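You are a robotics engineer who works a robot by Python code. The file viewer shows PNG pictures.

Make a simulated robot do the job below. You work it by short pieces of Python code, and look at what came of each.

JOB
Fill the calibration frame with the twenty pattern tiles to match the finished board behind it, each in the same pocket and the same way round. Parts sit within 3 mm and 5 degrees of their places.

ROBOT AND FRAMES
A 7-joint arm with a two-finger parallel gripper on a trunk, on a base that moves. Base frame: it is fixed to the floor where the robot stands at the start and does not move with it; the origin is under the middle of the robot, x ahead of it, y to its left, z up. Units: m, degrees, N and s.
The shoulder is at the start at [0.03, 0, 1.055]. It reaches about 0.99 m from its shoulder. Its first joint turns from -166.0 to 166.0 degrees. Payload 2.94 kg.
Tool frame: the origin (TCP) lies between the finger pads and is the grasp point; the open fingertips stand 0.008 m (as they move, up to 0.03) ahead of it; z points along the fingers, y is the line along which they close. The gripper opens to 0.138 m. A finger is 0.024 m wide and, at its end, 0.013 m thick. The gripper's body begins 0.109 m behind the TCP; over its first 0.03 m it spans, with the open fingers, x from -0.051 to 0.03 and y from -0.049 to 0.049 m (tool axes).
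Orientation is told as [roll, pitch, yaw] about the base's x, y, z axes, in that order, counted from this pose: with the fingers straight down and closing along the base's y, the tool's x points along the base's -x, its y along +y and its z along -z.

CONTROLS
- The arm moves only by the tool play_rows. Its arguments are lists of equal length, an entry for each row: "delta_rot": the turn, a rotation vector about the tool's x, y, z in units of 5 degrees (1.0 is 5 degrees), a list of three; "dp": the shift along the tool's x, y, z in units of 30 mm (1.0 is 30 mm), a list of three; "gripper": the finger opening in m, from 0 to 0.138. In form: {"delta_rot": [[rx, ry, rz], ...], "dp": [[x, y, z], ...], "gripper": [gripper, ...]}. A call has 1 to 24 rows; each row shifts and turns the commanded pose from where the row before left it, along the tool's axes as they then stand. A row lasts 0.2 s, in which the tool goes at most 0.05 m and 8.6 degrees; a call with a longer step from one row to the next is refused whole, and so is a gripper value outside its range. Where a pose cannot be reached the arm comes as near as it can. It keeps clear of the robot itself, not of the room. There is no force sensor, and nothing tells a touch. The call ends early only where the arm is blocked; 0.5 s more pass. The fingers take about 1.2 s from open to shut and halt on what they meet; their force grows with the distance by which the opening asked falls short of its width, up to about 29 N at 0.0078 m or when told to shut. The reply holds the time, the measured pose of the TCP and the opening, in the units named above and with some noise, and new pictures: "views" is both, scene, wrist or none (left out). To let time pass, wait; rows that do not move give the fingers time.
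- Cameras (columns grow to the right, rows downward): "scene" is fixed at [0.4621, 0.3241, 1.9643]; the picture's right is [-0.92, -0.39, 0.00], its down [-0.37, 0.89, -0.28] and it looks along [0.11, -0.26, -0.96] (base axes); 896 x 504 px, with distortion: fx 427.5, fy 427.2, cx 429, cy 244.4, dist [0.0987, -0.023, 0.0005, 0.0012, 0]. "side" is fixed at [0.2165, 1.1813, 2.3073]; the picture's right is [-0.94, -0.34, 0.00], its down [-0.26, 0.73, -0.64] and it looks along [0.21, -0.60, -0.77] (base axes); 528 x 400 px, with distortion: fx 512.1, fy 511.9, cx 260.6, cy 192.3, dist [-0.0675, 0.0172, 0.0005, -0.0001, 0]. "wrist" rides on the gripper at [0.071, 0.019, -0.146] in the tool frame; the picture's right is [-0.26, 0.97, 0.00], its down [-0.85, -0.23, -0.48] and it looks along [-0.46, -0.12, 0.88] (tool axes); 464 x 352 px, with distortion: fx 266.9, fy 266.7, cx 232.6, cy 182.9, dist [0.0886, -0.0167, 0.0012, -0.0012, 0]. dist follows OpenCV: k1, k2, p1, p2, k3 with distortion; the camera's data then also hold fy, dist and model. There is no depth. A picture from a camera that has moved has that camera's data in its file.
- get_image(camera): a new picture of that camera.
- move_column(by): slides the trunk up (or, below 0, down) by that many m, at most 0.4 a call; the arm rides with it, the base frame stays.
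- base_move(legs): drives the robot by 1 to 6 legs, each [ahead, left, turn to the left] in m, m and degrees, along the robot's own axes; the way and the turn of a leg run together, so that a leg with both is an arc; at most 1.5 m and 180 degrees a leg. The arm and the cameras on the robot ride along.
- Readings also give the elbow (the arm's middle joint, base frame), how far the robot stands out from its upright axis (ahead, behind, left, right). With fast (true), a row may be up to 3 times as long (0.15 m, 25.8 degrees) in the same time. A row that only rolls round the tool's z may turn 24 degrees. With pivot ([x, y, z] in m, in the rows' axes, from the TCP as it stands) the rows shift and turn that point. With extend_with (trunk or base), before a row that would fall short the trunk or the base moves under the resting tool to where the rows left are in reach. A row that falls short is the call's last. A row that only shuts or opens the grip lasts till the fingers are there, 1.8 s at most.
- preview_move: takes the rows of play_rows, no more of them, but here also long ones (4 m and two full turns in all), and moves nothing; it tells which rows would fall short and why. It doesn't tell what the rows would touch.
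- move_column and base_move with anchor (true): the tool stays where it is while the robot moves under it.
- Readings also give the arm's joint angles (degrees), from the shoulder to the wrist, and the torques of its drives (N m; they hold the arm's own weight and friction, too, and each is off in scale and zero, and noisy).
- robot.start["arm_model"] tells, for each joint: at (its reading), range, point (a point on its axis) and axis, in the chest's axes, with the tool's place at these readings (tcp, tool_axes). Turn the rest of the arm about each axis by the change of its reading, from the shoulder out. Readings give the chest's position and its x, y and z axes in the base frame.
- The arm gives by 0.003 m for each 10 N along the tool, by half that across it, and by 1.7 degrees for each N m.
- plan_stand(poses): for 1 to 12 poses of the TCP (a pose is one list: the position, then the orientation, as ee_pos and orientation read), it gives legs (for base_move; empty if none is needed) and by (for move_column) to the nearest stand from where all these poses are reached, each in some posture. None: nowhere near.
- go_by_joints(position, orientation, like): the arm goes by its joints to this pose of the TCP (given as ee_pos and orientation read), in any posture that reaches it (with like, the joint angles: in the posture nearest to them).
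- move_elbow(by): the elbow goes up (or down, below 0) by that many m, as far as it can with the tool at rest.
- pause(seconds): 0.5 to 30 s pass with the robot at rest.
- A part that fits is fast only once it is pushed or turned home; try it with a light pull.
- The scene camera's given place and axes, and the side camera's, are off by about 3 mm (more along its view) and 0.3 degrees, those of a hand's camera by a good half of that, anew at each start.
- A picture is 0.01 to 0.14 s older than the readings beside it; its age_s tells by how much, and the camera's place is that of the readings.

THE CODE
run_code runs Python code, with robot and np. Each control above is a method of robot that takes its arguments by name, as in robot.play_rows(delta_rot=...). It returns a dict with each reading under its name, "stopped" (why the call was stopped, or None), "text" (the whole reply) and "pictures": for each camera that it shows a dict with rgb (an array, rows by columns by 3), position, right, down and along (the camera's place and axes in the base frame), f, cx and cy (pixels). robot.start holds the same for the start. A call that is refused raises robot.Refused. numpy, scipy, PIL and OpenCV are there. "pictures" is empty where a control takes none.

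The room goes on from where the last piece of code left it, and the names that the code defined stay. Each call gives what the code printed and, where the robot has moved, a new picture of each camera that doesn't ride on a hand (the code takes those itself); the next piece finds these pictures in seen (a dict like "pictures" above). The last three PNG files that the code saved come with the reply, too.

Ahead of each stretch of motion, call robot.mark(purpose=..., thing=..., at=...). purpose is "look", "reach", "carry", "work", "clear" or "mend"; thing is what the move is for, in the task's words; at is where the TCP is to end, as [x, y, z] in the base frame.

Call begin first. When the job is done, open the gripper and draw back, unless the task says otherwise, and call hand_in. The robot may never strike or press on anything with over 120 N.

Request:
begin()

```text
The code runs in /workdir/runs/start0.
clock: 0.0
ee_pos: [0.4319, 0.0289, 1.1452]
orientation: [-0.1, 0.0, 0.1]
finger_gap: 0.1381
joint angles: [13.6, 2.8, 18.5, 92.3, -0.9, 85.0, 5.0]
joint torques: [-0.27, -9.77, -0.06, -7.3, 0.18, 0.02, 0.02]
elbow: [0.0813, -0.003, 1.4131]
trunk travel left (down, up): [-0.275, 0.179]
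robot x, y, heading: [0.0012, 0.002, -0.1]
stands out: [0.483, 0.283, 0.283, 0.283]
chest position: [-0.0004, 0.0003, 1.0543]
chest axes: [[1.0, 0.0, 0.0], [0.0, 1.0, 0.0], [0.0, 0.0, 1.0]]
at 0 s; pictures: scene, side
```

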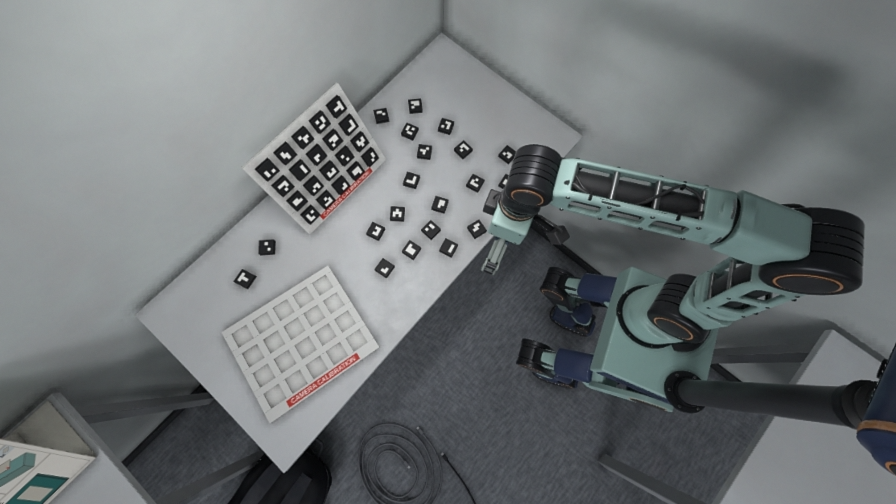

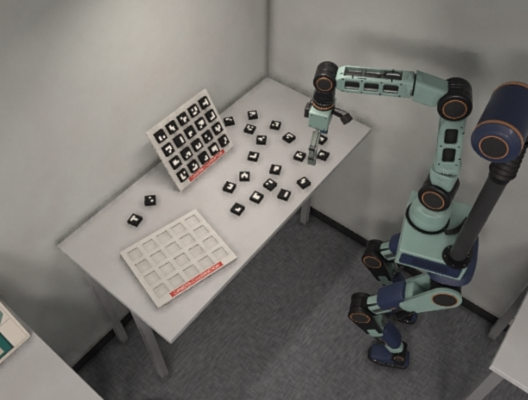

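```python
import os, cv2, json
from PIL import Image
print(os.getcwd())
s=robot.start
for k,v in s.items():
    if k!='pictures': print(k, v)
for c,p in s['pictures'].items():
    print(c,{k:(v if k!='rgb' else v.shape) for k,v in p.items()})
r=robot.get_image(camera='wrist')
print(r['text'])
p=r['pictures']['wrist']
print({k:(v if k!='rgb' else v.shape) for k,v in p.items()})
Image.fromarray(p['rgb']).resize((928,704),Image.LANCZOS).save('w0.png')
sc=s['pictures']['scene']['rgb']
Image.fromarray(sc[60:440,200:540]).resize((1360,1520),Image.LANCZOS).save('sc0.png')
print([m for m in dir(robot) if not m.startswith('_')])
```

```text
/workdir/runs/start0
stopped None
text clock: 0.0
ee_pos: [0.4319, 0.0289, 1.1452]
orientation: [-0.1, 0.0, 0.1]
finger_gap: 0.1381
joint angles: [13.6, 2.8, 18.5, 92.3, -0.9, 85.0, 5.0]
joint torques: [-0.27, -9.77, -0.06, -7.3, 0.18, 0.02, 0.02]
elbow: [0.0813, -0.003, 1.4131]
trunk travel left (down, up): [-0.275, 0.179]
robot x, y, heading: [0.0012, 0.002, -0.1]
stands out: [0.483, 0.283, 0.283, 0.283]
chest position: [-0.0004, 0.0003, 1.0543]
chest axes: [[1.0, 0.0, 0.0], [0.0, 1.0, 0.0], [0.0, 0.0, 1.0]]
clock 0.0
ee_pos [0.4319, 0.0289, 1.1452]
orientation [-0.1, 0.0, 0.1]
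finger_gap 0.1381
joint angles [13.6, 2.8, 18.5, 92.3, -0.9, 85.0, 5.0]
joint torques [-0.27, -9.77, -0.06, -7.3, 0.18, 0.02, 0.02]
elbow [0.0813, -0.003, 1.4131]
trunk travel left (down, up) [-0.275, 0.179]
robot x, y, heading [0.0012, 0.002, -0.1]
stands out [0.483, 0.283, 0.283, 0.283]
chest position [-0.0004, 0.0003, 1.0543]
chest axes [[1.0, 0.0, 0.0], [0.0, 1.0, 0.0], [0.0, 0.0, 1.0]]
arm_model {'at': [13.6, 2.8, 18.52, 92.33, -0.9, 85.01, 4.98], 'range': [[-164.0, 164.0], [-84.0, 118.0], [-147.0, 147.0], [2.0, 147.0], [-164.0, 164.0], [-115.0, 115.0], [-172.0, 172.0]], 'point': [[0.03, 0.0, -0.14], [0.03, 0.0, 0.0], [0.0351, -0.0012, 0.1079], [0.0812, -0.0012, 0.358], [0.1953, 0.0082, 0.3823], [0.4315, 0.0288, 0.3616], [0.4315, 0.0288, 0.2916]], 'axis': [[0.0, 0.0, -1.0], [0.2352, 0.9719, 0.0], [0.0475, -0.0115, 0.9988], [-0.0854, 0.9962, 0.0155], [0.9925, 0.0864, -0.0869], [-0.0868, 0.9962, 0.0], [0.0, 0.0, -1.0]], 'slides': [False, False, False, False, False, False, False], 'tcp': [0.4315, 0.0288, 0.0896], 'tool_axes': [[-1.0, 0.0, 0.0], [0.0, 1.0, 0.0], [0.0, 0.0, -1.0]]}
scene {'position': array([0.4621, 0.3241, 1.9643]), 'right': array([-0.9216, -0.3881,  0.    ]), 'down': array([-0.3727,  0.8851, -0.2787]), 'along': array([ 0.1081, -0.2568, -0.9604]), 'f': 427.5, 'cx': 429.0, 'cy': 244.4, 'fy': 427.2, 'dist': array([ 0.0987, -0.023 ,  0.0005,  0.0012,  0.    ]), 'model': 'radial', 'age_s': 0.04, 'rgb': (504, 896, 3)}
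wrist {'position': array([0.3623, 0.0472, 1.29  ]), 'right': array([ 0.2623,  0.965 , -0.0015]), 'down': array([ 0.8491, -0.23  ,  0.4756]), 'along': array([ 0.4585, -0.126 , -0.8797]), 'f': 266.9, 'cx': 232.6, 'cy': 182.9, 'fy': 266.7, 'dist': array([ 0.0886, -0.0167,  0.0012, -0.0012,  0.    ]), 'model': 'radial', 'age_s': 0.023, 'rgb': (352, 464, 3)}
side {'position': array([0.2165, 1.1813, 2.3073]), 'right': array([-0.9421, -0.3354,  0.    ]), 'down': array([-0.2585,  0.7259, -0.6373]), 'along': array([ 0.2138, -0.6004, -0.7706]), 'f': 512.1, 'cx': 260.6, 'cy': 192.3, 'fy': 511.9, 'dist': array([-0.0675,  0.0172,  0.0005, -0.0001,  0.    ]), 'model': 'radial', 'age_s': 0.03, 'rgb': (400, 528, 3)}
taken
{'position': array([0.3623, 0.0472, 1.29  ]), 'right': array([ 0.2623,  0.965 , -0.0015]), 'down': array([ 0.8491, -0.23  ,  0.4756]), 'along': array([ 0.4585, -0.126 , -0.8797]), 'f': 266.9, 'cx': 232.6, 'cy': 182.9, 'fy': 266.7, 'dist': array([ 0.0886, -0.0167,  0.0012, -0.0012,  0.    ]), 'model': 'radial', 'age_s': 0.023, 'rgb': (352, 464, 3)}
['Refused', 'start']
at 0 s; pictures: w0.png, sc0.png
```

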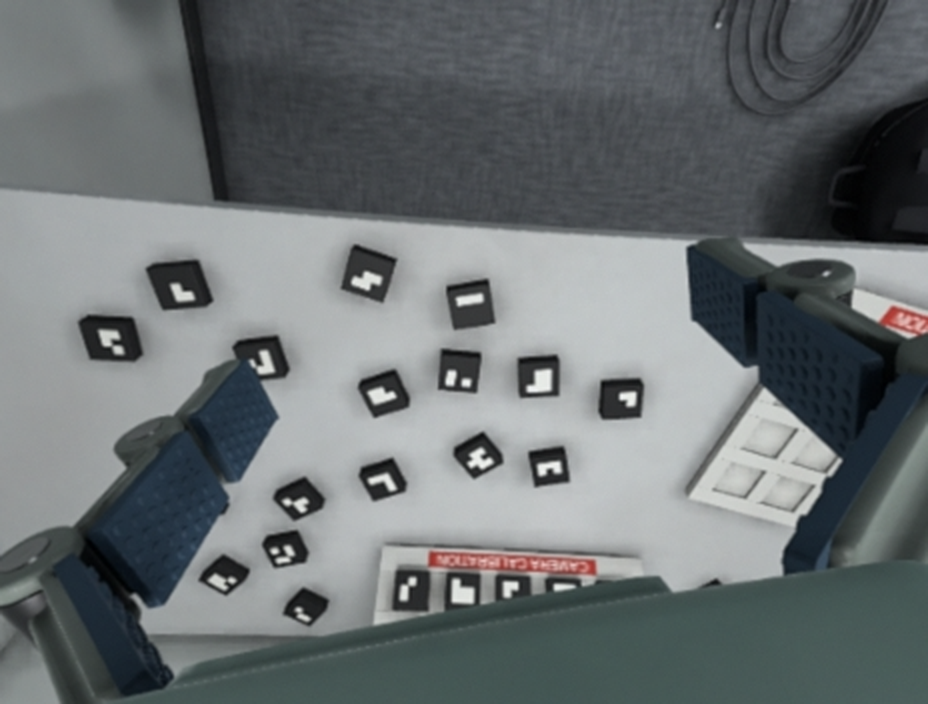

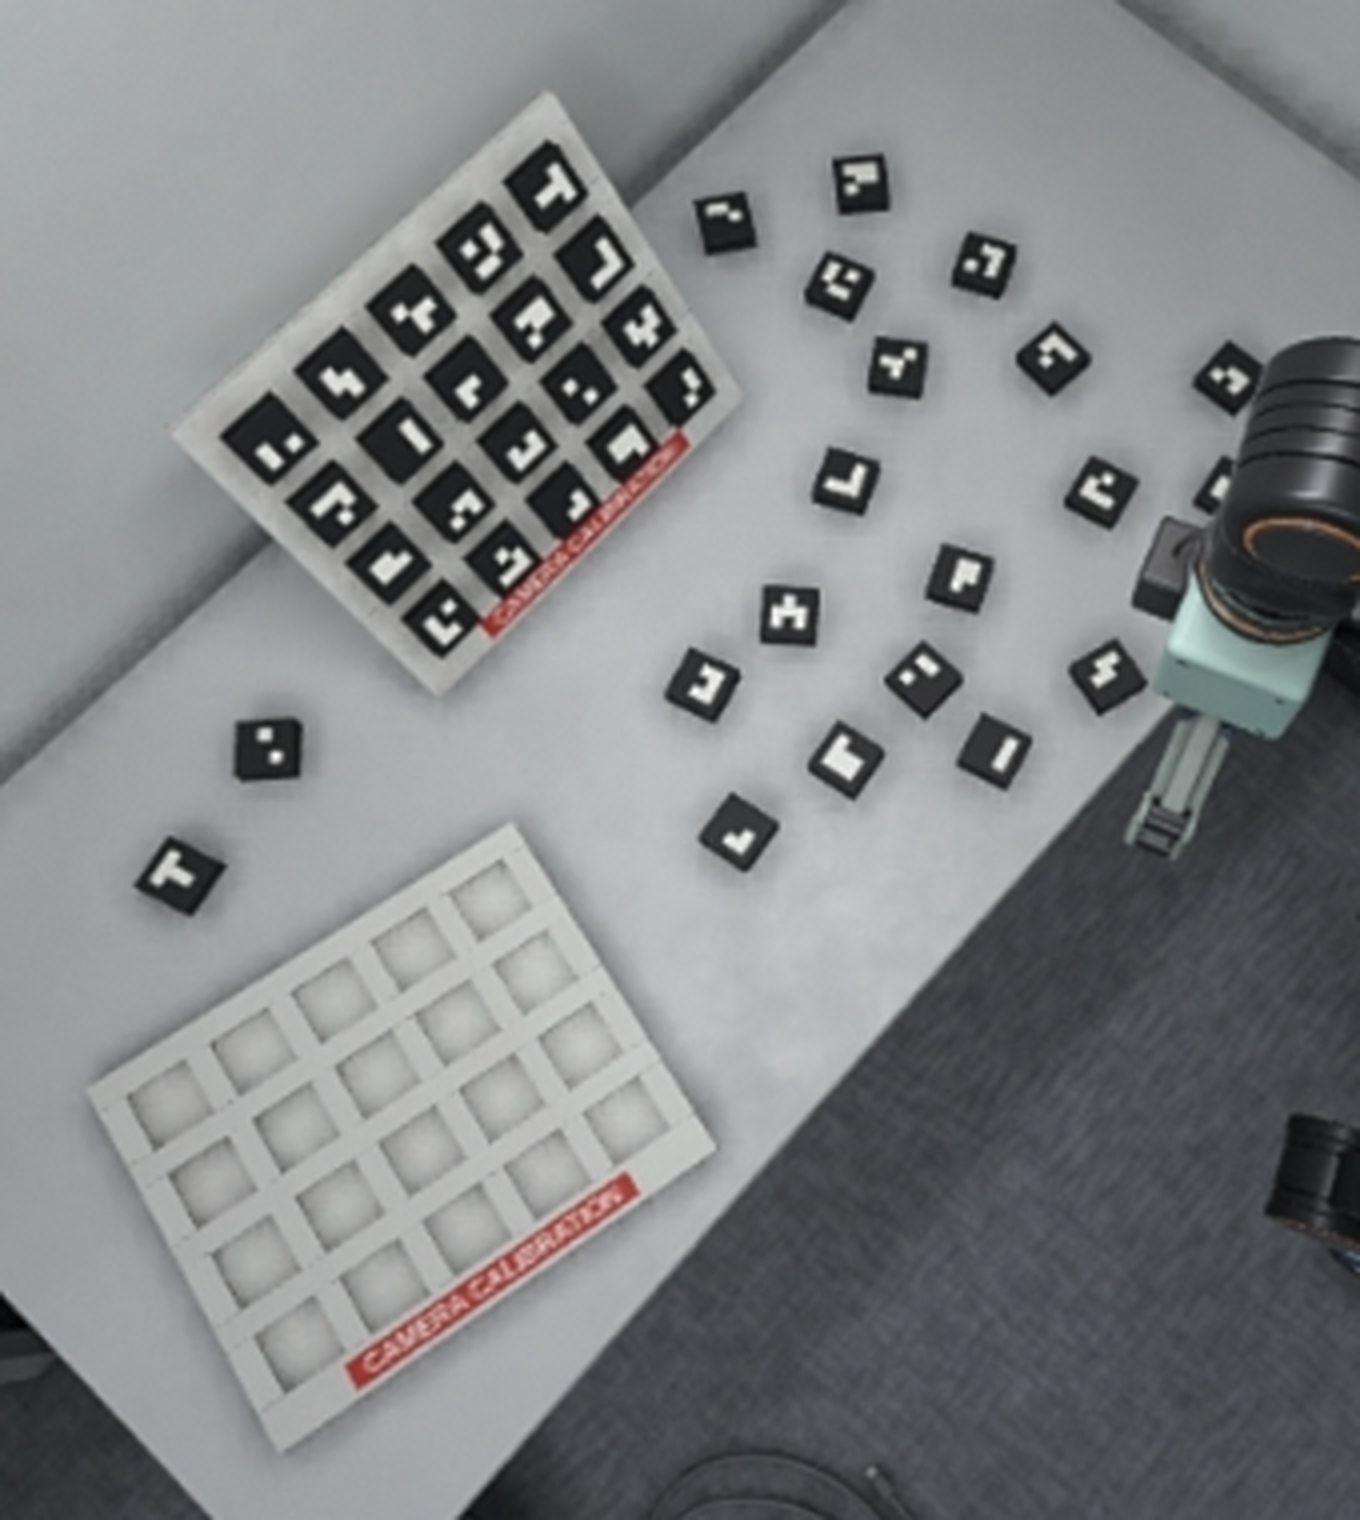

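```python
from scipy.spatial.transform import Rotation as Rot
from scipy.optimize import least_squares
import pickle, time
def avgpic(cam,n=8):
    ps=[robot.get_image(camera=cam)['pictures'][cam] for i in range(n)]
    p=dict(ps[-1]); p['img']=np.mean([q['rgb'].astype(np.float32) for q in ps],0)
    for k in ['position','right','down','along']: p[k]=np.mean([q[k] for q in ps],0)
    p['poss']=[q['position'] for q in ps]
    return p
def camR(p):
    M=np.array([p['right'],p['down'],p['along']],float)
    U,_,Vt=np.linalg.svd(M); return U@Vt
def Kof(p): return np.array([[p['f'],0,p['cx']],[0,p['fy'],p['cy']],[0,0,1.]])
def proj(p,X):
    X=np.asarray(X,float); sh=X.shape[:-1]; X=X.reshape(-1,3)
    c=(X-p['position'])@camR(p).T
    x=c[:,0]/c[:,2]; y=c[:,1]/c[:,2]; k1,k2,p1,p2,k3=p['dist']; r2=x*x+y*y
    d=1+k1*r2+k2*r2**2+k3*r2**3
    xd=x*d+2*p1*x*y+p2*(r2+2*x*x); yd=y*d+p1*(r2+2*y*y)+2*p2*x*y
    return np.stack([p['f']*xd+p['cx'],p['fy']*yd+p['cy']],-1).reshape(sh+(2,))
def rays(p,uv):
    uv=np.asarray(uv,float).reshape(-1,1,2)
    n=cv2.undistortPointsIter(uv,Kof(p),np.array(p['dist'],float),None,None,(3,50,1e-10)).reshape(-1,2)
    d=np.c_[n,np.ones(len(n))]@camR(p); return d/np.linalg.norm(d,axis=1,keepdims=True)
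def onz(p,uv,z):
    d=rays(p,uv); return p['position']+d*((z-p['position'][2])/d[:,2])[:,None]
def tri(obs):
    A=np.zeros((3,3)); b=np.zeros(3)
    for p,uv in obs:
        d=rays(p,uv)[0]; M=np.eye(3)-np.outer(d,d); A+=M; b+=M@p['position']
    X=np.linalg.solve(A,b); return X,[np.round(proj(p,X)-uv,2) for p,uv in obs]
def save(img,name,s=1,interp=cv2.INTER_CUBIC):
    im=np.clip(cv2.resize(np.asarray(img,np.float32),None,fx=s,fy=s,interpolation=interp),0,255).astype(np.uint8)
    Image.fromarray(im).save(name)
SC=avgpic('scene',16); SD=avgpic('side',16); W0=avgpic('wrist',16)
print(np.std(W0['poss'],0), W0['position'])
print(robot.get_image(camera='scene').keys())
save(SC['img'][70:250,230:400],'a.png',7)
save(SD['img'][70:320,100:350],'b.png',5)
save(W0['img'],'c.png',3)
```

```text
[0.00000000e+00 1.38777878e-17 4.44089210e-16] [0.3623 0.0472 1.29  ]
dict_keys(['stopped', 'text', 'taken', 'pictures'])
at 0 s; pictures: a.png, b.png, c.png
```

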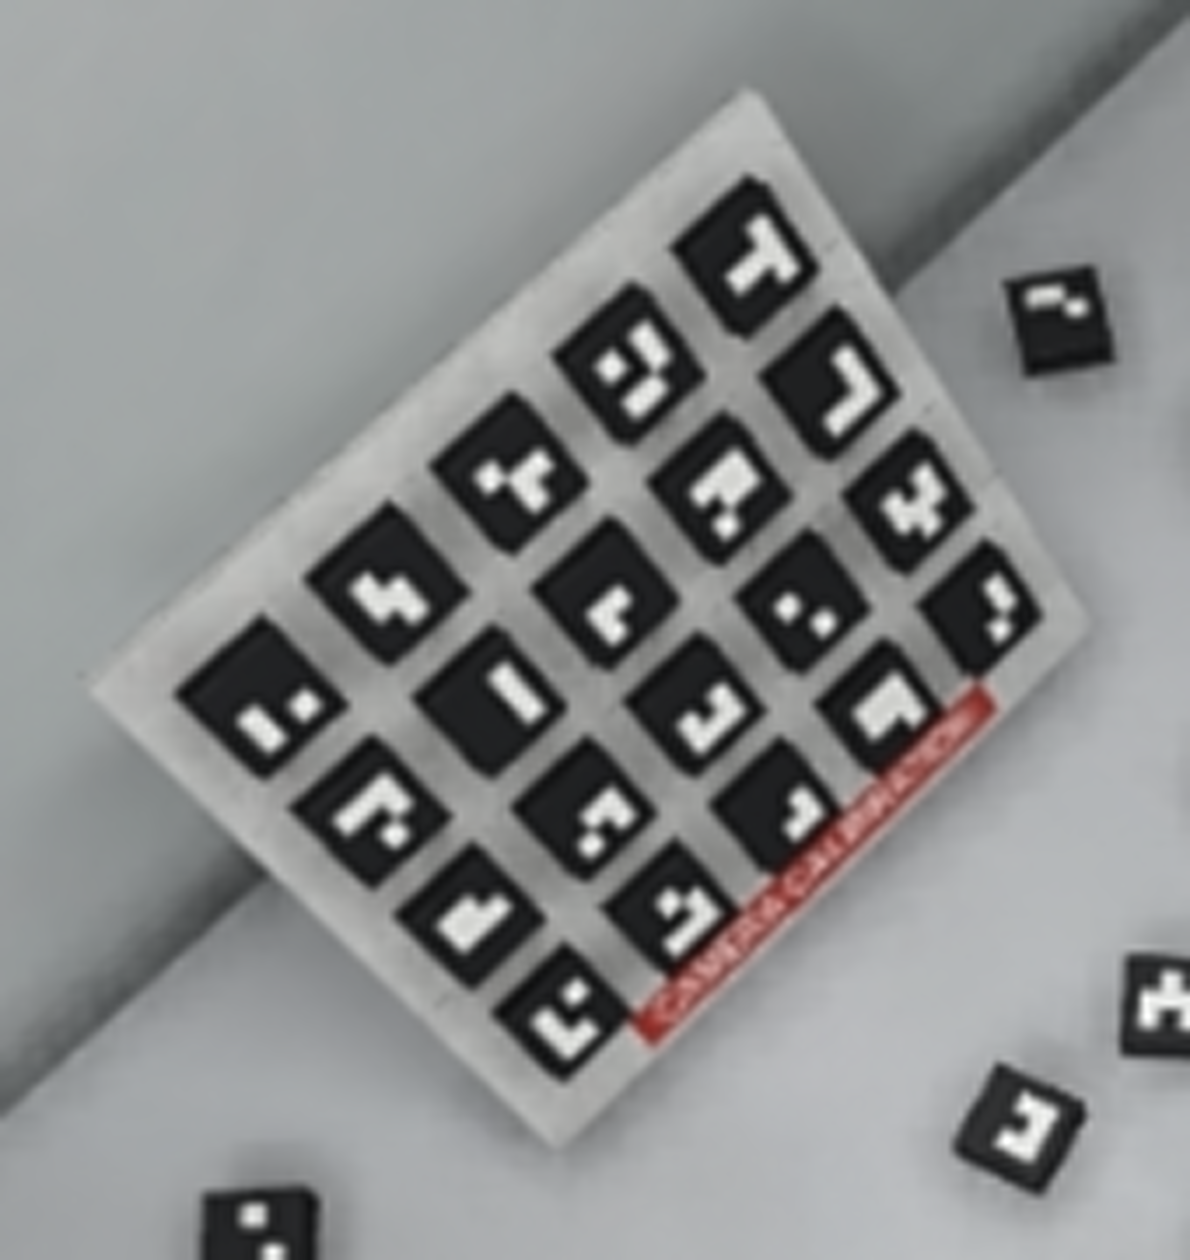

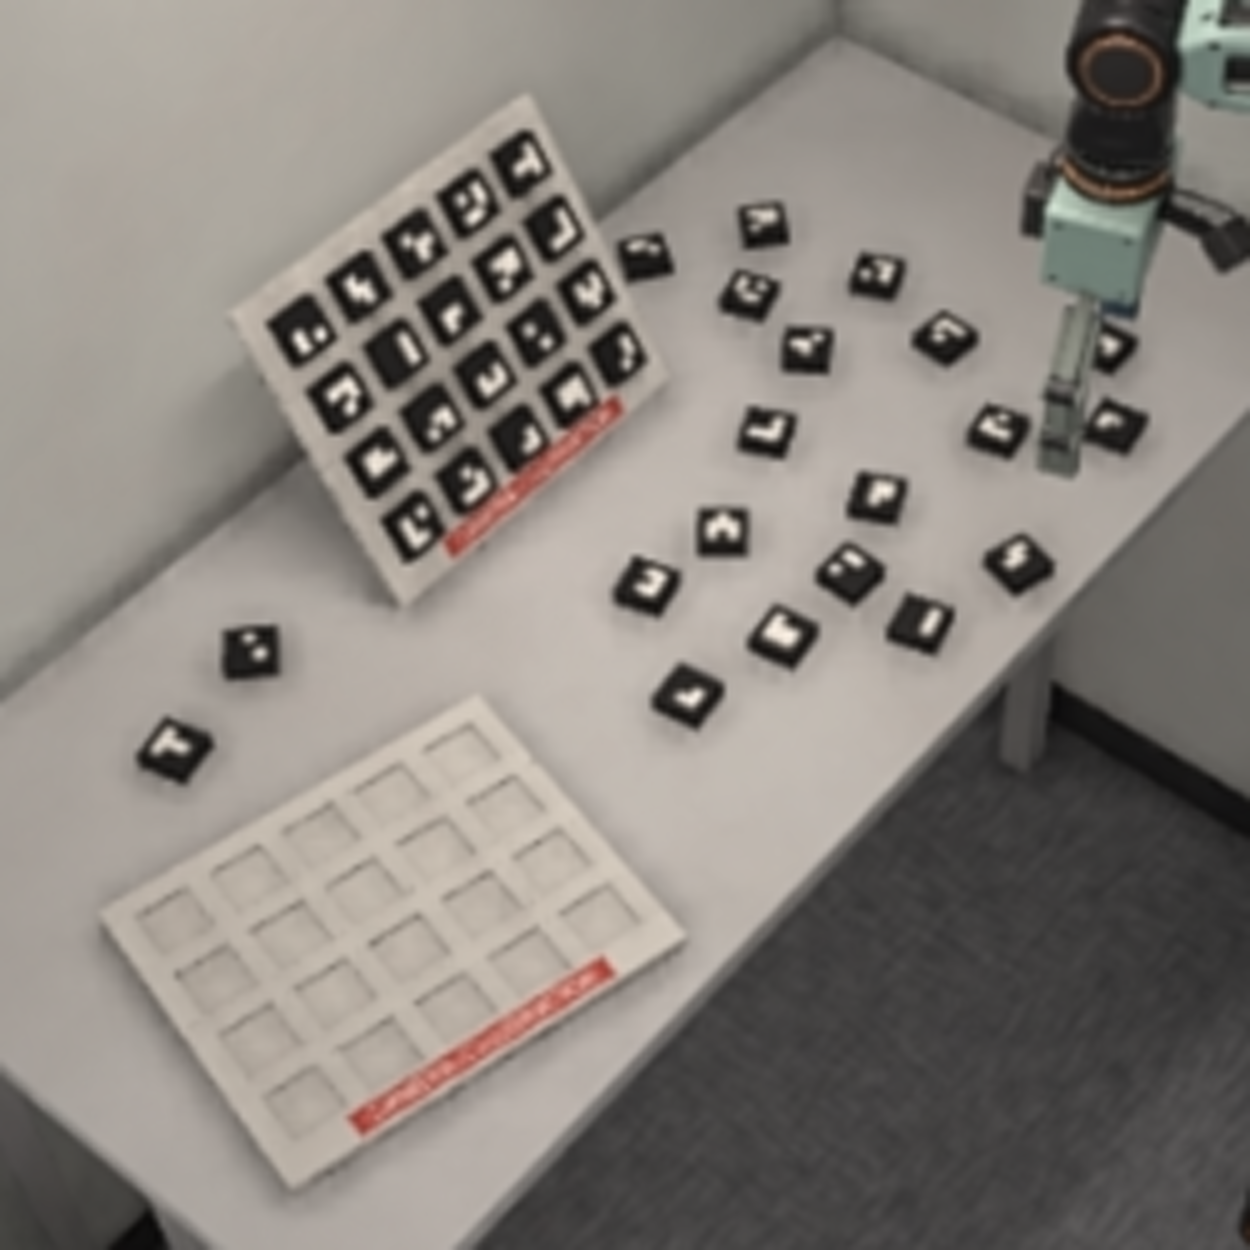

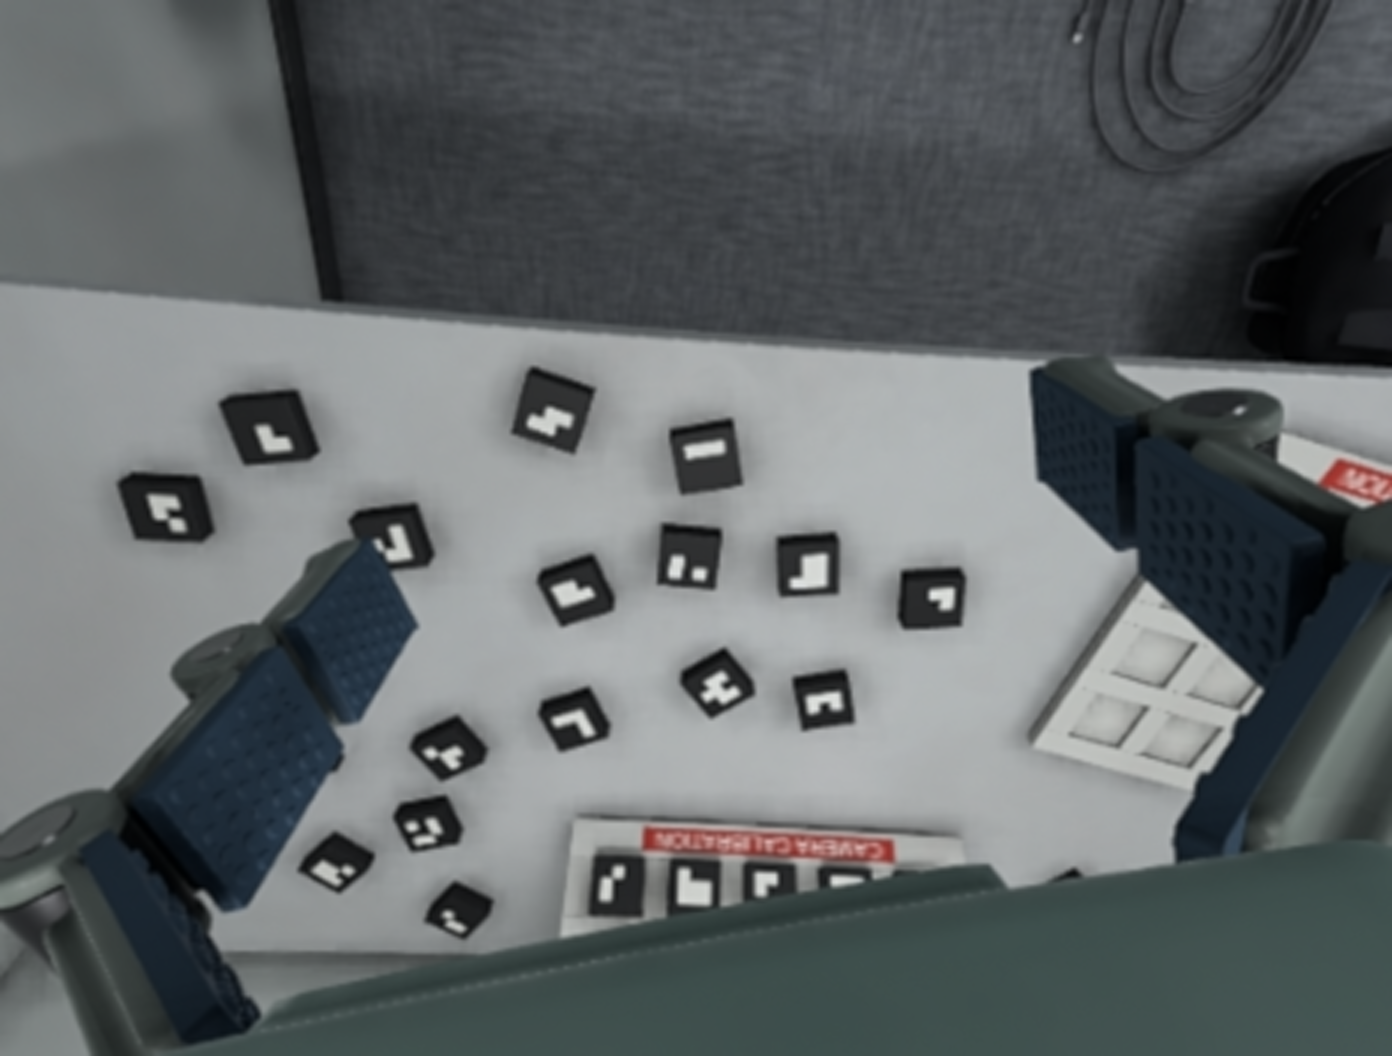

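```python
def px(pts,off,s): return np.array(off)+(np.array(pts,float)+0.5)/s-0.5
fs=px([(84,1092),(513,822),(718,1148),(281,1453)],(200,60),4)
fd=px([(99,917),(478,694),(686,937),(292,1189)],(100,70),5)
FC=[]
for a,b in zip(fs,fd):
    X,e=tri([(SC,a),(SD,b)]); FC.append(X); print('frame',X.round(4),e)
FC=np.array(FC); print(np.linalg.norm(FC-np.roll(FC,-1,0),axis=1))
bs=px([(88,690),(750,86),(1093,626),(556,1150)],(230,70),7)
bd=px([(229,315),(526,92),(670,378),(402,608)],(100,70),5)
BC=[]
for a,b in zip(bs,bd):
    X,e=tri([(SC,a),(SD,b)]); BC.append(X); print('board',X.round(4),e)
BC=np.array(BC); print(np.linalg.norm(BC-np.roll(BC,-1,0),axis=1))
ts=px([(738,830),(846,760),(995,750),(1106,675),(923,678),(703,683),(790,614),(960,577),(846,480),(898,366),(839,285),(861,182),(725,222)],(200,60),4)
td=px([(689,692),(783,633),(920,622),(1019,560),(850,570),(648,583),(723,528),(878,495),(767,428),(807,346),(749,292),(763,222),(646,252)],(100,70),5)
tw=px([(931,601),(808,568),(706,461),(553,413),(689,560),(824,703),(718,686),(575,594),(574,722),(447,751),(426,826),(335,865),(458,913)],(0,0),3)
for a,b,c in zip(ts,td,tw):
    X,e=tri([(SC,a),(SD,b),(W0,c)]); print('tile',X.round(4),e)
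for a,b in [((138,316),(58,245)),((284,472),(168,344)),((442,33),(268,77)),((583,135),(372,127))]:
    X,e=tri([(SC,np.array(a)),(SD,np.array(b))]); print('table',X.round(3),e)
```

```text
frame [0.9935 0.4438 0.8233] [array([-0.6 , -0.17]), array([0.39, 0.18])]
frame [0.8233 0.1813 0.8284] [array([-1.07, -0.29]), array([0.76, 0.24])]
frame [0.605  0.3231 0.8262] [array([-1.08, -0.18]), array([0.82, 0.12])]
frame [0.7734 0.5836 0.8246] [array([-1.04, -0.19]), array([0.74, 0.22])]
[0.31291448 0.26036041 0.31017968 0.2607757 ]
board [1.0414 0.0759 1.0437] [array([-1.73, -0.87]), array([0.96, 0.6 ])]
board [ 0.9392 -0.2165  1.0499] [array([-1.15, -0.6 ]), array([0.69, 0.35])]
board [ 0.8118 -0.1717  0.8245] [array([-0.98, -0.27]), array([0.7 , 0.17])]
board [0.9146 0.1199 0.82  ] [array([-1.13, -0.37]), array([0.79, 0.3 ])]
[0.30976315 0.26269322 0.30922271 0.26085942]
tile [0.6815 0.1246 0.8249] [array([-0.81, -1.1 ]), array([ 0.37, -0.03]), array([ 0.94, -1.27])]
tile [0.634  0.0503 0.8265] [array([-1.01, -1.39]), array([0.65, 0.06]), array([ 1.24, -1.28])]
tile [0.542  0.0043 0.8257] [array([-1.16, -1.13]), array([ 0.53, -0.19]), array([ 1.05, -1.79])]
tile [ 0.4891 -0.0756  0.8294] [array([-0.49, -0.99]), array([ 0.4 , -0.04]), array([ 1.22, -0.96])]
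tile [ 0.6072 -0.0245  0.8276] [array([-0.83, -1.1 ]), array([ 0.57, -0.05]), array([ 1.12, -1.13])]
tile [0.7477 0.0384 0.8267] [array([-0.86, -1.11]), array([ 0.52, -0.07]), array([ 0.99, -1.17])]
tile [ 0.7127 -0.032   0.8276] [array([-0.94, -1.17]), array([ 0.71, -0.01]), array([ 1.1 , -1.01])]
tile [ 0.6117 -0.1044  0.8287] [array([-0.63, -1.14]), array([ 0.52, -0.19]), array([ 1.47, -1.24])]
tile [ 0.7164 -0.1416  0.8293] [array([-0.69, -1.21]), array([0.77, 0.09]), array([ 1.33, -0.67])]
tile [ 0.717  -0.2398  0.8298] [array([-0.57, -1.24]), array([0.87, 0.05]), array([ 1.7 , -0.58])]
tile [ 0.784  -0.2851  0.8288] [array([-0.59, -1.46]), array([0.98, 0.09]), array([ 1.94, -0.68])]
tile [ 0.8027 -0.37    0.8297] [array([-0.56, -1.27]), array([0.97, 0.11]), array([ 1.82, -0.48])]
tile [ 0.8834 -0.3     0.8294] [array([-0.48, -1.55]), array([0.85, 0.31]), array([ 1.57, -0.48])]
table [1.216 0.485 0.814] [array([-2.5 , -0.76]), array([1.44, 0.83])]
table [0.699 0.672 0.792] [array([-1.68, -0.24]), array([1.24, 0.31])]
table [ 0.824 -0.634  0.829] [array([-0.73, -0.15]), array([0.5 , 0.07])]
table [ 0.304 -0.46   0.833] [array([ 0.05, -0.01]), array([-0.03,  0.01])]
at 0 s; pictures: none, as the robot has not moved
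```

```python
def sample(p,X,key='img'):
    uv=proj(p,X).astype(np.float32)
    return cv2.remap(np.asarray(p[key],np.float32),uv[...,0],uv[...,1],cv2.INTER_CUBIC,borderMode=cv2.BORDER_CONSTANT)
def rect(p,o,ex,ey,w,h,res=0.0005,key='img'):
    # centre o; ex right, ey up
    xs=np.arange(-w/2+res/2,w/2,res); ys=-np.arange(-h/2+res/2,h/2,res)
    X=np.asarray(o)[None,None]+xs[None,:,None]*np.asarray(ex)+ys[:,None,None]*np.asarray(ey)
    return sample(p,X,key)
def frame_from(C):
    o=C.mean(0); ex=(C[1]-C[0]+C[2]-C[3]); ex/=np.linalg.norm(ex); ey=(C[0]-C[3]+C[1]-C[2]); ey-=ex*(ey@ex); ey/=np.linalg.norm(ey); return o,ex,ey,np.cross(ex,ey)
bo,bx,by,bn=frame_from(BC); fo,fx,fy,fn=frame_from(FC)
print(bo,bx,by,bn); print(fo,fx,fy,fn, np.degrees(np.arctan2(fy[1],fy[0])))
save(np.hstack([rect(SC,bo+bn*0.008,bx,by,0.34,0.29,0.0004),rect(SD,bo+bn*0.008,bx,by,0.34,0.29,0.0004)]),'a.png')
save(np.hstack([rect(SC,fo,fx,fy,0.34,0.29,0.0004),rect(SD,fo,fx,fy,0.34,0.29,0.0004)]),'b.png')
save(rect(SC,[0.75,0.05,0.828],[0,-1,0],[1,0,0],1.3,0.9,0.0008),'c.png')
```

```text
[ 0.92677319 -0.04807284  0.93452589] [-0.33128966 -0.94336945  0.01735656] [ 0.49025683 -0.15639148  0.85743218] [-0.8061609   0.29256759  0.51430419]
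[0.79882481 0.38295933 0.82565203] [-0.54343181 -0.83938477  0.0107271 ] [ 0.83944182 -0.54344686  0.00171286] [0.00439186 0.0099356  0.999941  ] -32.91864559693881
at 0 s; pictures: a.png, b.png, c.png
```

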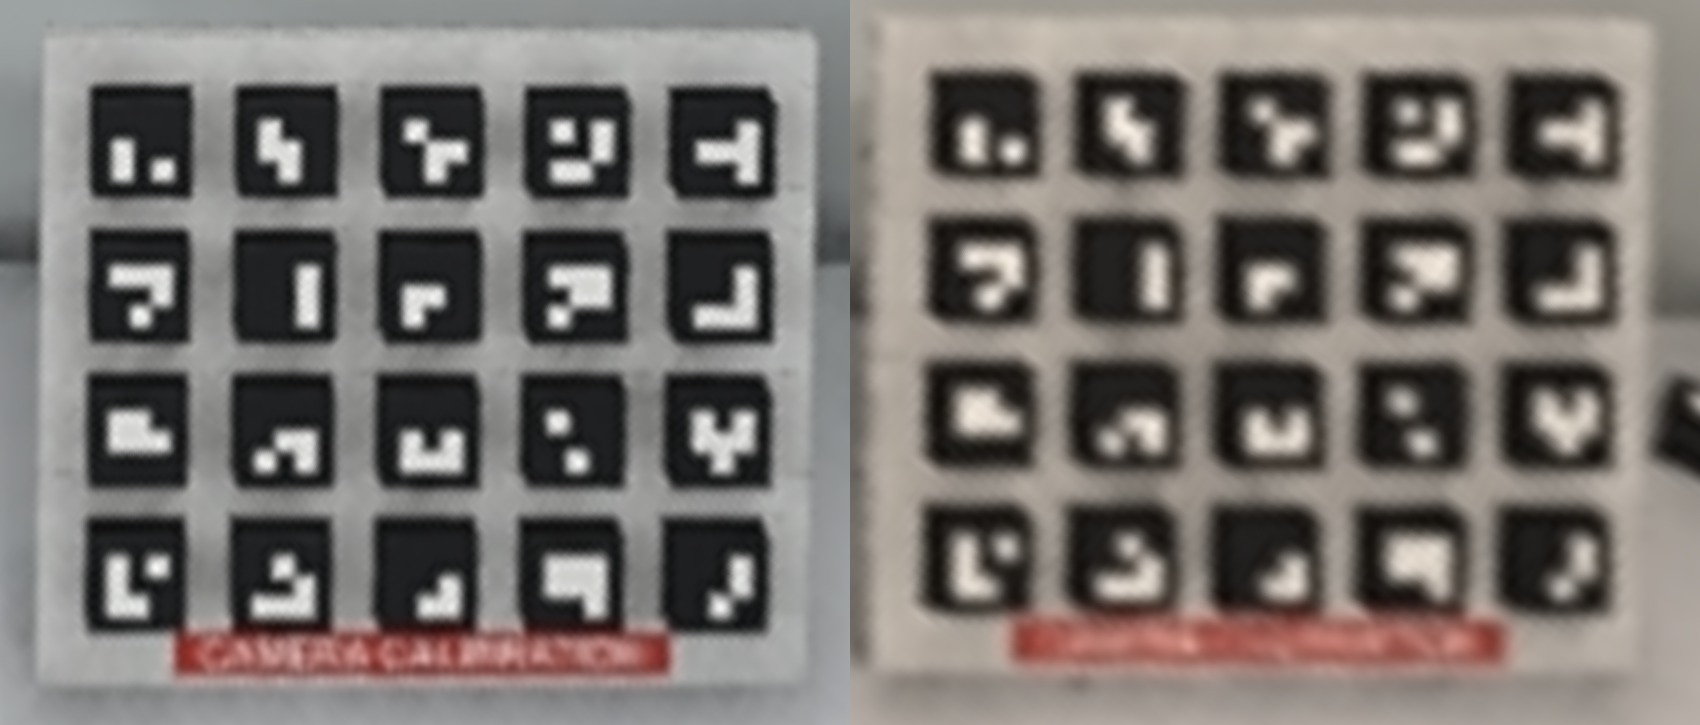

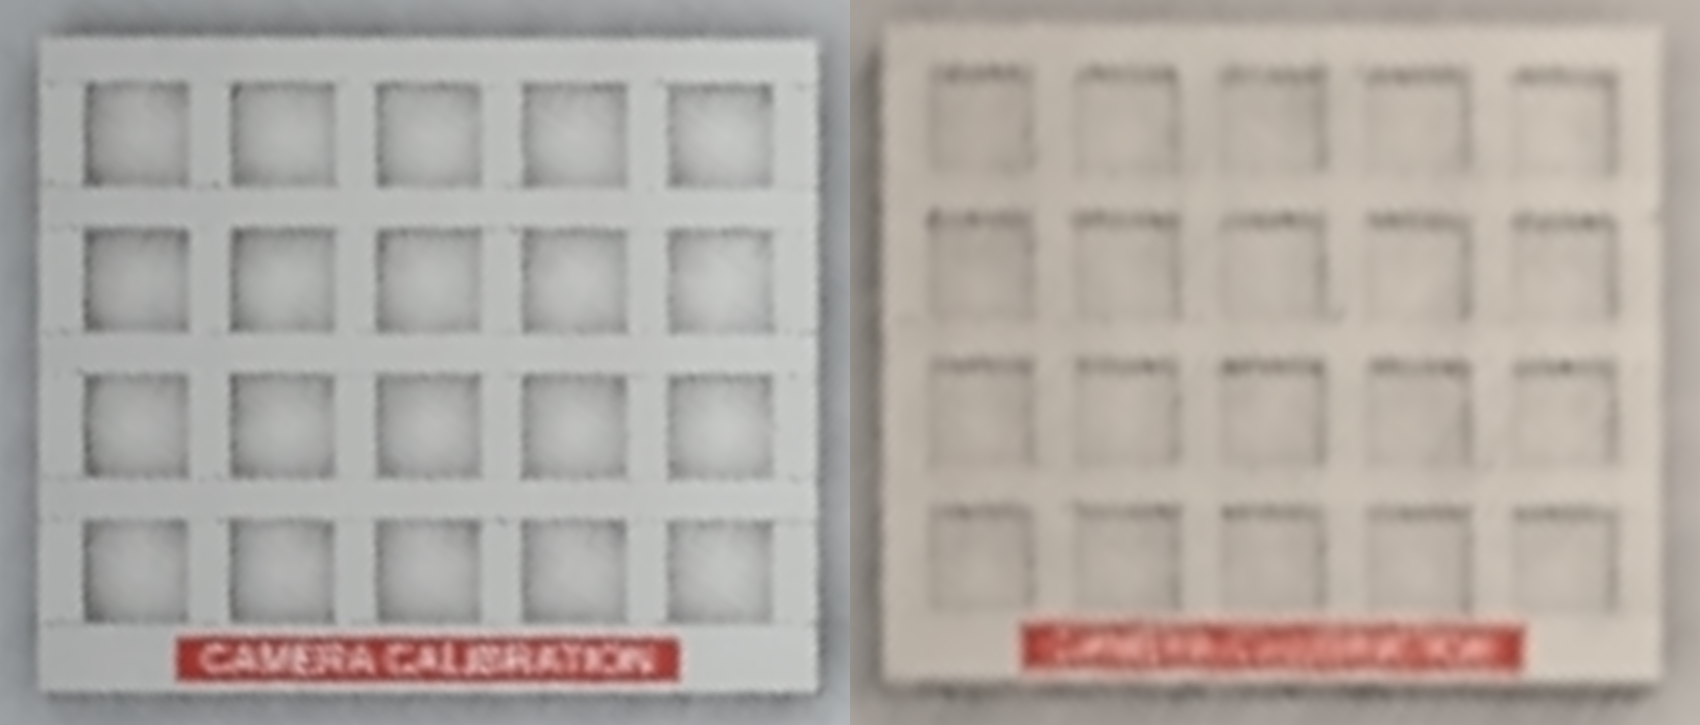

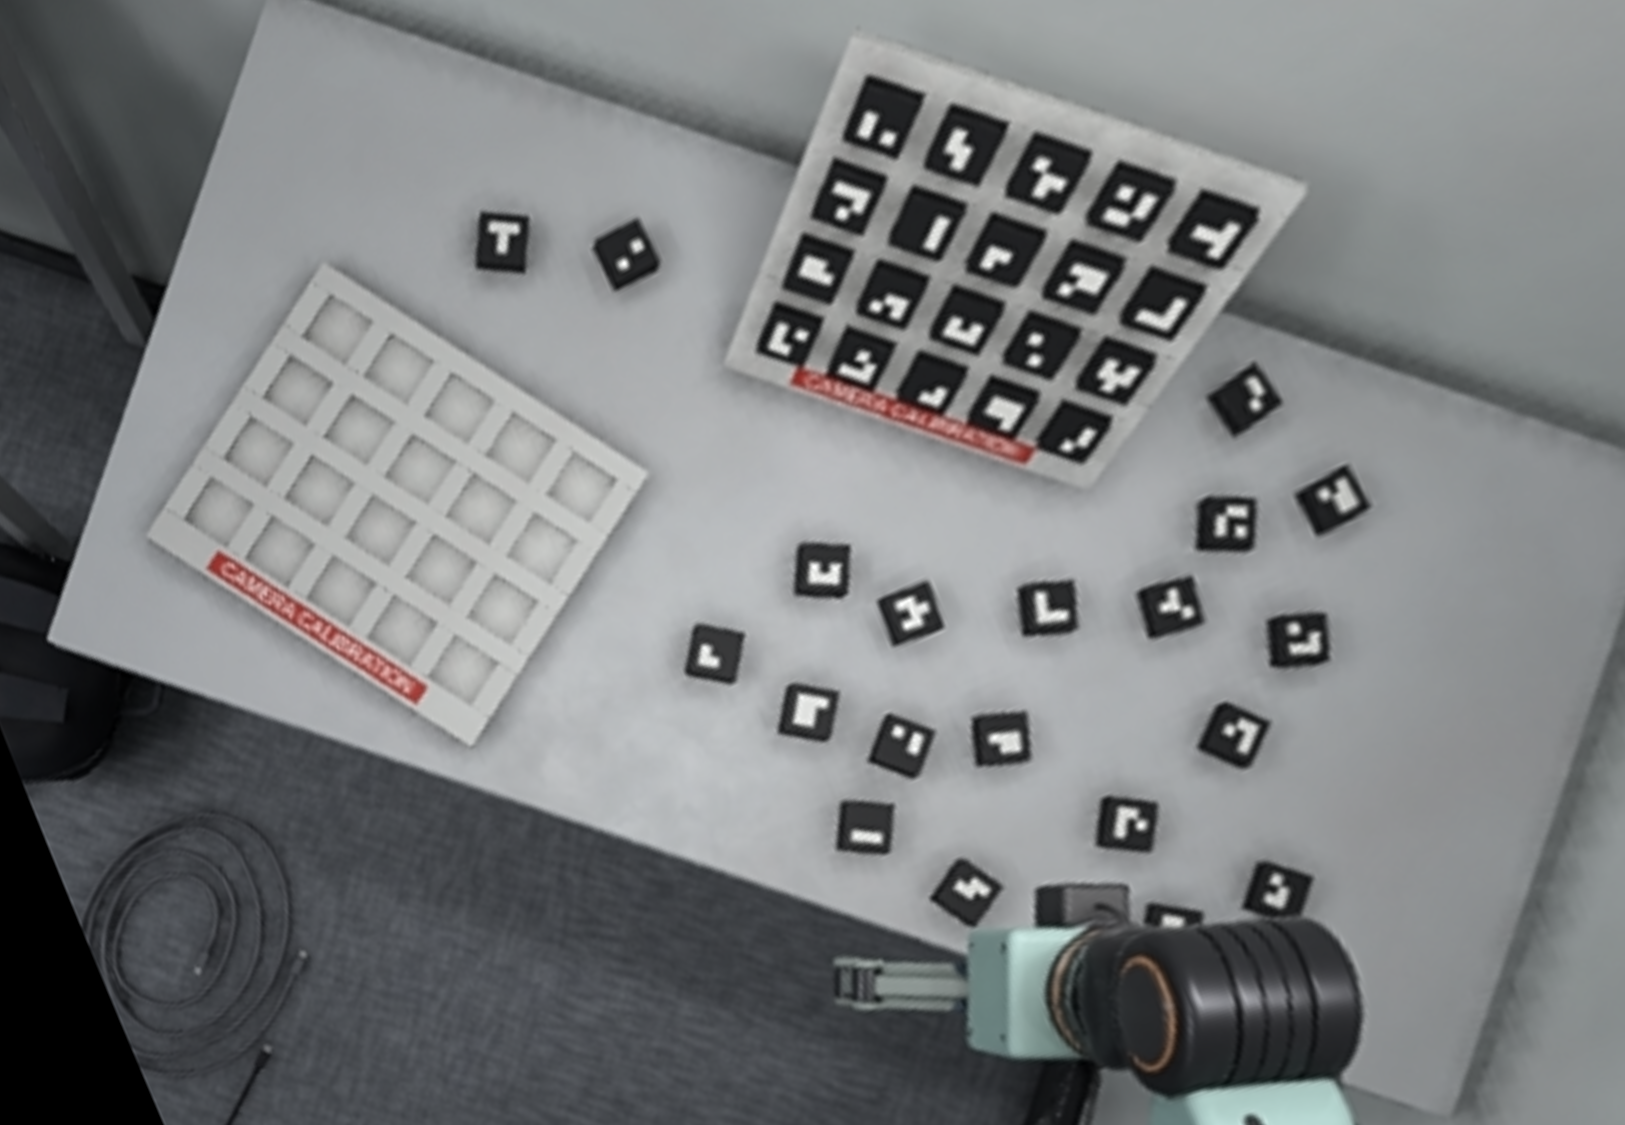

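```python
from scipy.special import ndtr
from scipy.spatial import ConvexHull
PS=[['000100101','100110010','100011010','101001110','001111001'],
    ['111001010','001001001','000110100','111011100','001001111'],
    ['110111000','000011101','000101111','100000010','101111010'],
    ['101100110','010001111','000001011','111111001','001001010']]
PAT={(r,c):np.array([int(ch) for ch in PS[r][c]]).reshape(3,3) for r in range(4) for c in range(5)}
# uniqueness under rotation
allr={}
for k,m in PAT.items():
    for q in range(4): allr.setdefault(np.rot90(m,q).tobytes(),[]).append((k,q))
print('dups',[v for v in allr.values() if len(v)>1])
def gray(p):
    if 'g' not in p: p['g']=np.asarray(p['img'] if 'img' in p else p['rgb'],np.float32).mean(2)
    return p['g']
_nc={}
def normgrid(p):
    key=(p['f'],p['cx'])
    if key not in _nc:
        h,w=gray(p).shape; uu,vv=np.meshgrid(np.arange(w,dtype=float),np.arange(h,dtype=float))
        n=cv2.undistortPointsIter(np.stack([uu,vv],-1).reshape(-1,1,2),Kof(p),np.array(p['dist'],float),None,None,(3,50,1e-10)).reshape(h,w,2)
        _nc[key]=n
    return _nc[key]
def Rz(a): c,s=np.cos(a),np.sin(a); return np.array([[c,-s,0],[s,c,0],[0,0,1.]])
def planeuv(n,f,Rc,tc):
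    # n: Nx2 normalised; object plane pose in camera (Rc columns, tc). returns u,v and px-gradients
    H=np.linalg.inv(np.c_[Rc[:,0],Rc[:,1],tc]); q=np.c_[n,np.ones(len(n))]@H.T
    u=q[:,0]/q[:,2]; v=q[:,1]/q[:,2]
    gu=np.hypot(H[0,0]-u*H[2,0],H[0,1]-u*H[2,1])/np.abs(q[:,2])/f
    gv=np.hypot(H[1,0]-v*H[2,0],H[1,1]-v*H[2,1])/np.abs(q[:,2])/f
    return u,v,gu,gv
def sbox(u,a,b,s): return ndtr((u-a)/s)-ndtr((u-b)/s)
def hulld(n,f,Xc):
    q=Xc[:,:2]/Xc[:,2:]; eq=ConvexHull(q).equations
    return -(n@eq[:,:2].T+eq[:,2])*f
def tilebasis(n,f,Rc,tc,pat,S,Ht,sig,cell=None):
    cell=cell or S/5
    u,v,gu,gv=planeuv(n,f,Rc,tc); su=gu*sig; sv=gv*sig
    T=sbox(u,-S/2,S/2,su)*sbox(v,-S/2,S/2,sv)
    cu=[sbox(u,(j-1.5)*cell,(j-0.5)*cell,su) for j in range(3)]; cv=[sbox(v,(0.5-i)*cell,(1.5-i)*cell,sv) for i in range(3)]
    P=sum(pat[i,j]*cu[j]*cv[i] for i in range(3) for j in range(3))
    cs=np.array([[a,b,c] for a in(-S/2,S/2) for b in (-S/2,S/2) for c in (0,-Ht)])
    d=hulld(n,f,cs@Rc.T+tc); ds=np.sort(d,1)
    Sil=ndtr(ds[:,0]/sig)*ndtr(ds[:,1]/sig+0.3)
    Sil=np.maximum(Sil,T)
    u2,v2,_,_=planeuv(n,f,Rc,tc-Rc[:,2]*Ht)
    dd=np.hypot(np.maximum(np.abs(u2)-S/2,0),np.maximum(np.abs(v2)-S/2,0))
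    return np.stack([1-Sil,(1-Sil)*np.exp(-dd/0.01),(1-Sil)*u/S,(1-Sil)*v/S,Sil-T,T-P,P],1)
def patch(p,c,R,S,Ht,mar):
    cs=np.array([[a,b,z] for a in(-S/2-mar,S/2+mar) for b in (-S/2-mar,S/2+mar) for z in (0,-Ht)])@R.T+c
    uv=proj(p,cs); m=np.zeros(gray(p).shape,np.uint8)
    cv2.fillConvexPoly(m,cv2.convexHull(np.round(uv).astype(np.int32)),1)
    if p.get('mask') is not None: m&=p['mask'].astype(np.uint8)
    return np.nonzero(m)
def linres(B,g):
    co=np.linalg.solve(B.T@B+1e-6*np.eye(B.shape[1]),B.T@g); return B@co-g,co
def tileres(p,idx,c,R,pat,S,Ht,sig,Rcam=None,pos=None,cell=None):
    Rcam=camR(p) if Rcam is None else Rcam; pos=p['position'] if pos is None else pos
    B=tilebasis(normgrid(p)[idx],p['f'],Rcam@R,Rcam@(c-pos),pat,S,Ht,sig,cell)
    return linres(B,gray(p)[idx])
def fittile(p,c,yaw,pat,S=0.04,Ht=0.015,sig=0.8,mar=0.004,it=2):
    x=np.array([c[0]*1000,c[1]*1000,np.degrees(yaw)]); z=c[2]
    for i in range(it):
        idx=patch(p,np.array([x[0]/1000,x[1]/1000,z]),Rz(np.radians(x[2])),S,Ht,mar)
        o=least_squares(lambda x:tileres(p,idx,np.array([x[0]/1000,x[1]/1000,z]),Rz(np.radians(x[2])),pat,S,Ht,sig)[0],x,diff_step=None,loss='soft_l1',f_scale=10,max_nfev=30); x=o.x
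    return np.array([x[0]/1000,x[1]/1000,z]),np.radians(x[2]),np.sqrt(np.mean(o.fun**2))
# loose tiles from rectified picture
cpx=[(503,240),(628,254),(715,654),(823,571),(911,613),(809,712),(903,745),(866,828),(968,892),(1002,739),(1049,608),(1172,606),(1227,523),(1246,399),(1334,499),(1300,640),(1235,735),(1128,823),(1279,891)]
def ident(p,c):
    best=[]
    for yaw in np.radians(np.arange(0,90,5)):
        for dx in (-.002,0,.002):
          for dy in (-.002,0,.002):
            cc=c+[dx,dy,0]; R=Rz(yaw)
            g=np.array([[j*0.008,-i*0.008,0] for i in range(-2,3) for j in range(-2,3)])@R.T+cc
            v=sample(p,g[None]).mean(2).reshape(5,5)
            for k,m in PAT.items():
                for q in range(4):
                    M=np.zeros((5,5)); M[1:4,1:4]=np.rot90(m,q)
                    best.append((np.mean((v-(40+170*M))**2),k,yaw+q*np.pi/2,cc))
    best.sort(key=lambda t:t[0]); b=best[0]; sec=[t for t in best if t[1]!=b[1]][0]
    return b,sec
TILES={}
for (u,v) in cpx:
    c=np.array([0.75+0.45-(v+0.5)*0.0008,0.05+0.65-(u+0.5)*0.0008,0.828])
    b,sec=ident(SC,c); c2,y2,rms=fittile(SC,b[3],b[2],PAT[b[1]])
    TILES[b[1]]=(c2,y2); print(b[1],c2.round(4),round(np.degrees(y2),1),'rms',round(rms,1),'id',round(b[0]**.5),sec[1],round(sec[0]**.5))
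c=onz(W0,px([(268,428)],(0,0),3),0.828)[0]; b,sec=ident(W0,c); c2,y2,rms=fittile(W0,b[3],b[2],PAT[b[1]]); TILES[b[1]]=(c2,y2)
print(b[1],c2.round(4),round(np.degrees(y2),1),'rms',round(rms,1),'id',round(b[0]**.5),sec[1],round(sec[0]**.5)); print(len(TILES))
save(SC['img'][200:440,490:760],'a.png',5); save(SD['img'][150:390,330:510],'b.png',5)
```

```text
dups []
(0, 4) [1.0096 0.2976 0.828 ] -5.2 rms 11.7 id 7 (1, 2) 35
(2, 3) [0.9995 0.1978 0.828 ] 27.1 rms 7.7 id 7 (3, 4) 27
(3, 2) [0.6783 0.1272 0.828 ] 169.4 rms 10.0 id 16 (0, 1) 26
(2, 2) [0.7453 0.0402 0.828 ] 267.0 rms 11.1 id 15 (3, 3) 32
(2, 4) [ 0.7105 -0.031   0.828 ] 19.1 rms 12.8 id 15 (2, 2) 36
(3, 3) [0.6311 0.0512 0.828 ] 349.2 rms 10.7 id 15 (2, 4) 51
(0, 0) [ 0.604  -0.0236  0.828 ] 69.2 rms 10.0 id 14 (1, 4) 35
(1, 1) [0.5384 0.0056 0.828 ] 174.2 rms 9.1 id 13 (2, 2) 32
(0, 1) [ 0.4859 -0.0757  0.828 ] 144.8 rms 10.5 id 8 (1, 1) 39
(2, 0) [ 0.6096 -0.1039  0.828 ] 94.1 rms 10.9 id 10 (0, 4) 33
(1, 4) [ 0.7147 -0.1413  0.828 ] 184.5 rms 10.1 id 12 (3, 3) 29
(0, 2) [ 0.7157 -0.2401  0.828 ] 103.6 rms 12.1 id 8 (0, 4) 28
(0, 3) [ 0.7827 -0.285   0.828 ] 87.5 rms 11.0 id 11 (3, 0) 29
(3, 4) [ 0.8828 -0.3     0.828 ] 304.7 rms 10.0 id 9 (1, 1) 24
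(1, 3) [ 0.8016 -0.3707  0.828 ] 210.6 rms 12.1 id 12 (0, 4) 40
(3, 0) [ 0.6892 -0.3432  0.828 ] 3.6 rms 12.4 id 9 (3, 1) 30
(3, 1) [ 0.6125 -0.2911  0.828 ] 335.5 rms 10.5 id 6 (1, 4) 26
(1, 0) [ 0.5409 -0.2051  0.828 ] 352.0 rms 10.6 id 10 (3, 1) 31
(2, 1) [ 0.486  -0.3262  0.828 ] 161.2 rms 16.8 id 10 (0, 2) 26
(1, 2) [ 0.4587 -0.2469  0.828 ] 170.4 rms 6.7 id 7 (3, 2) 11
20
at 0 s; pictures: a.png, b.png
```

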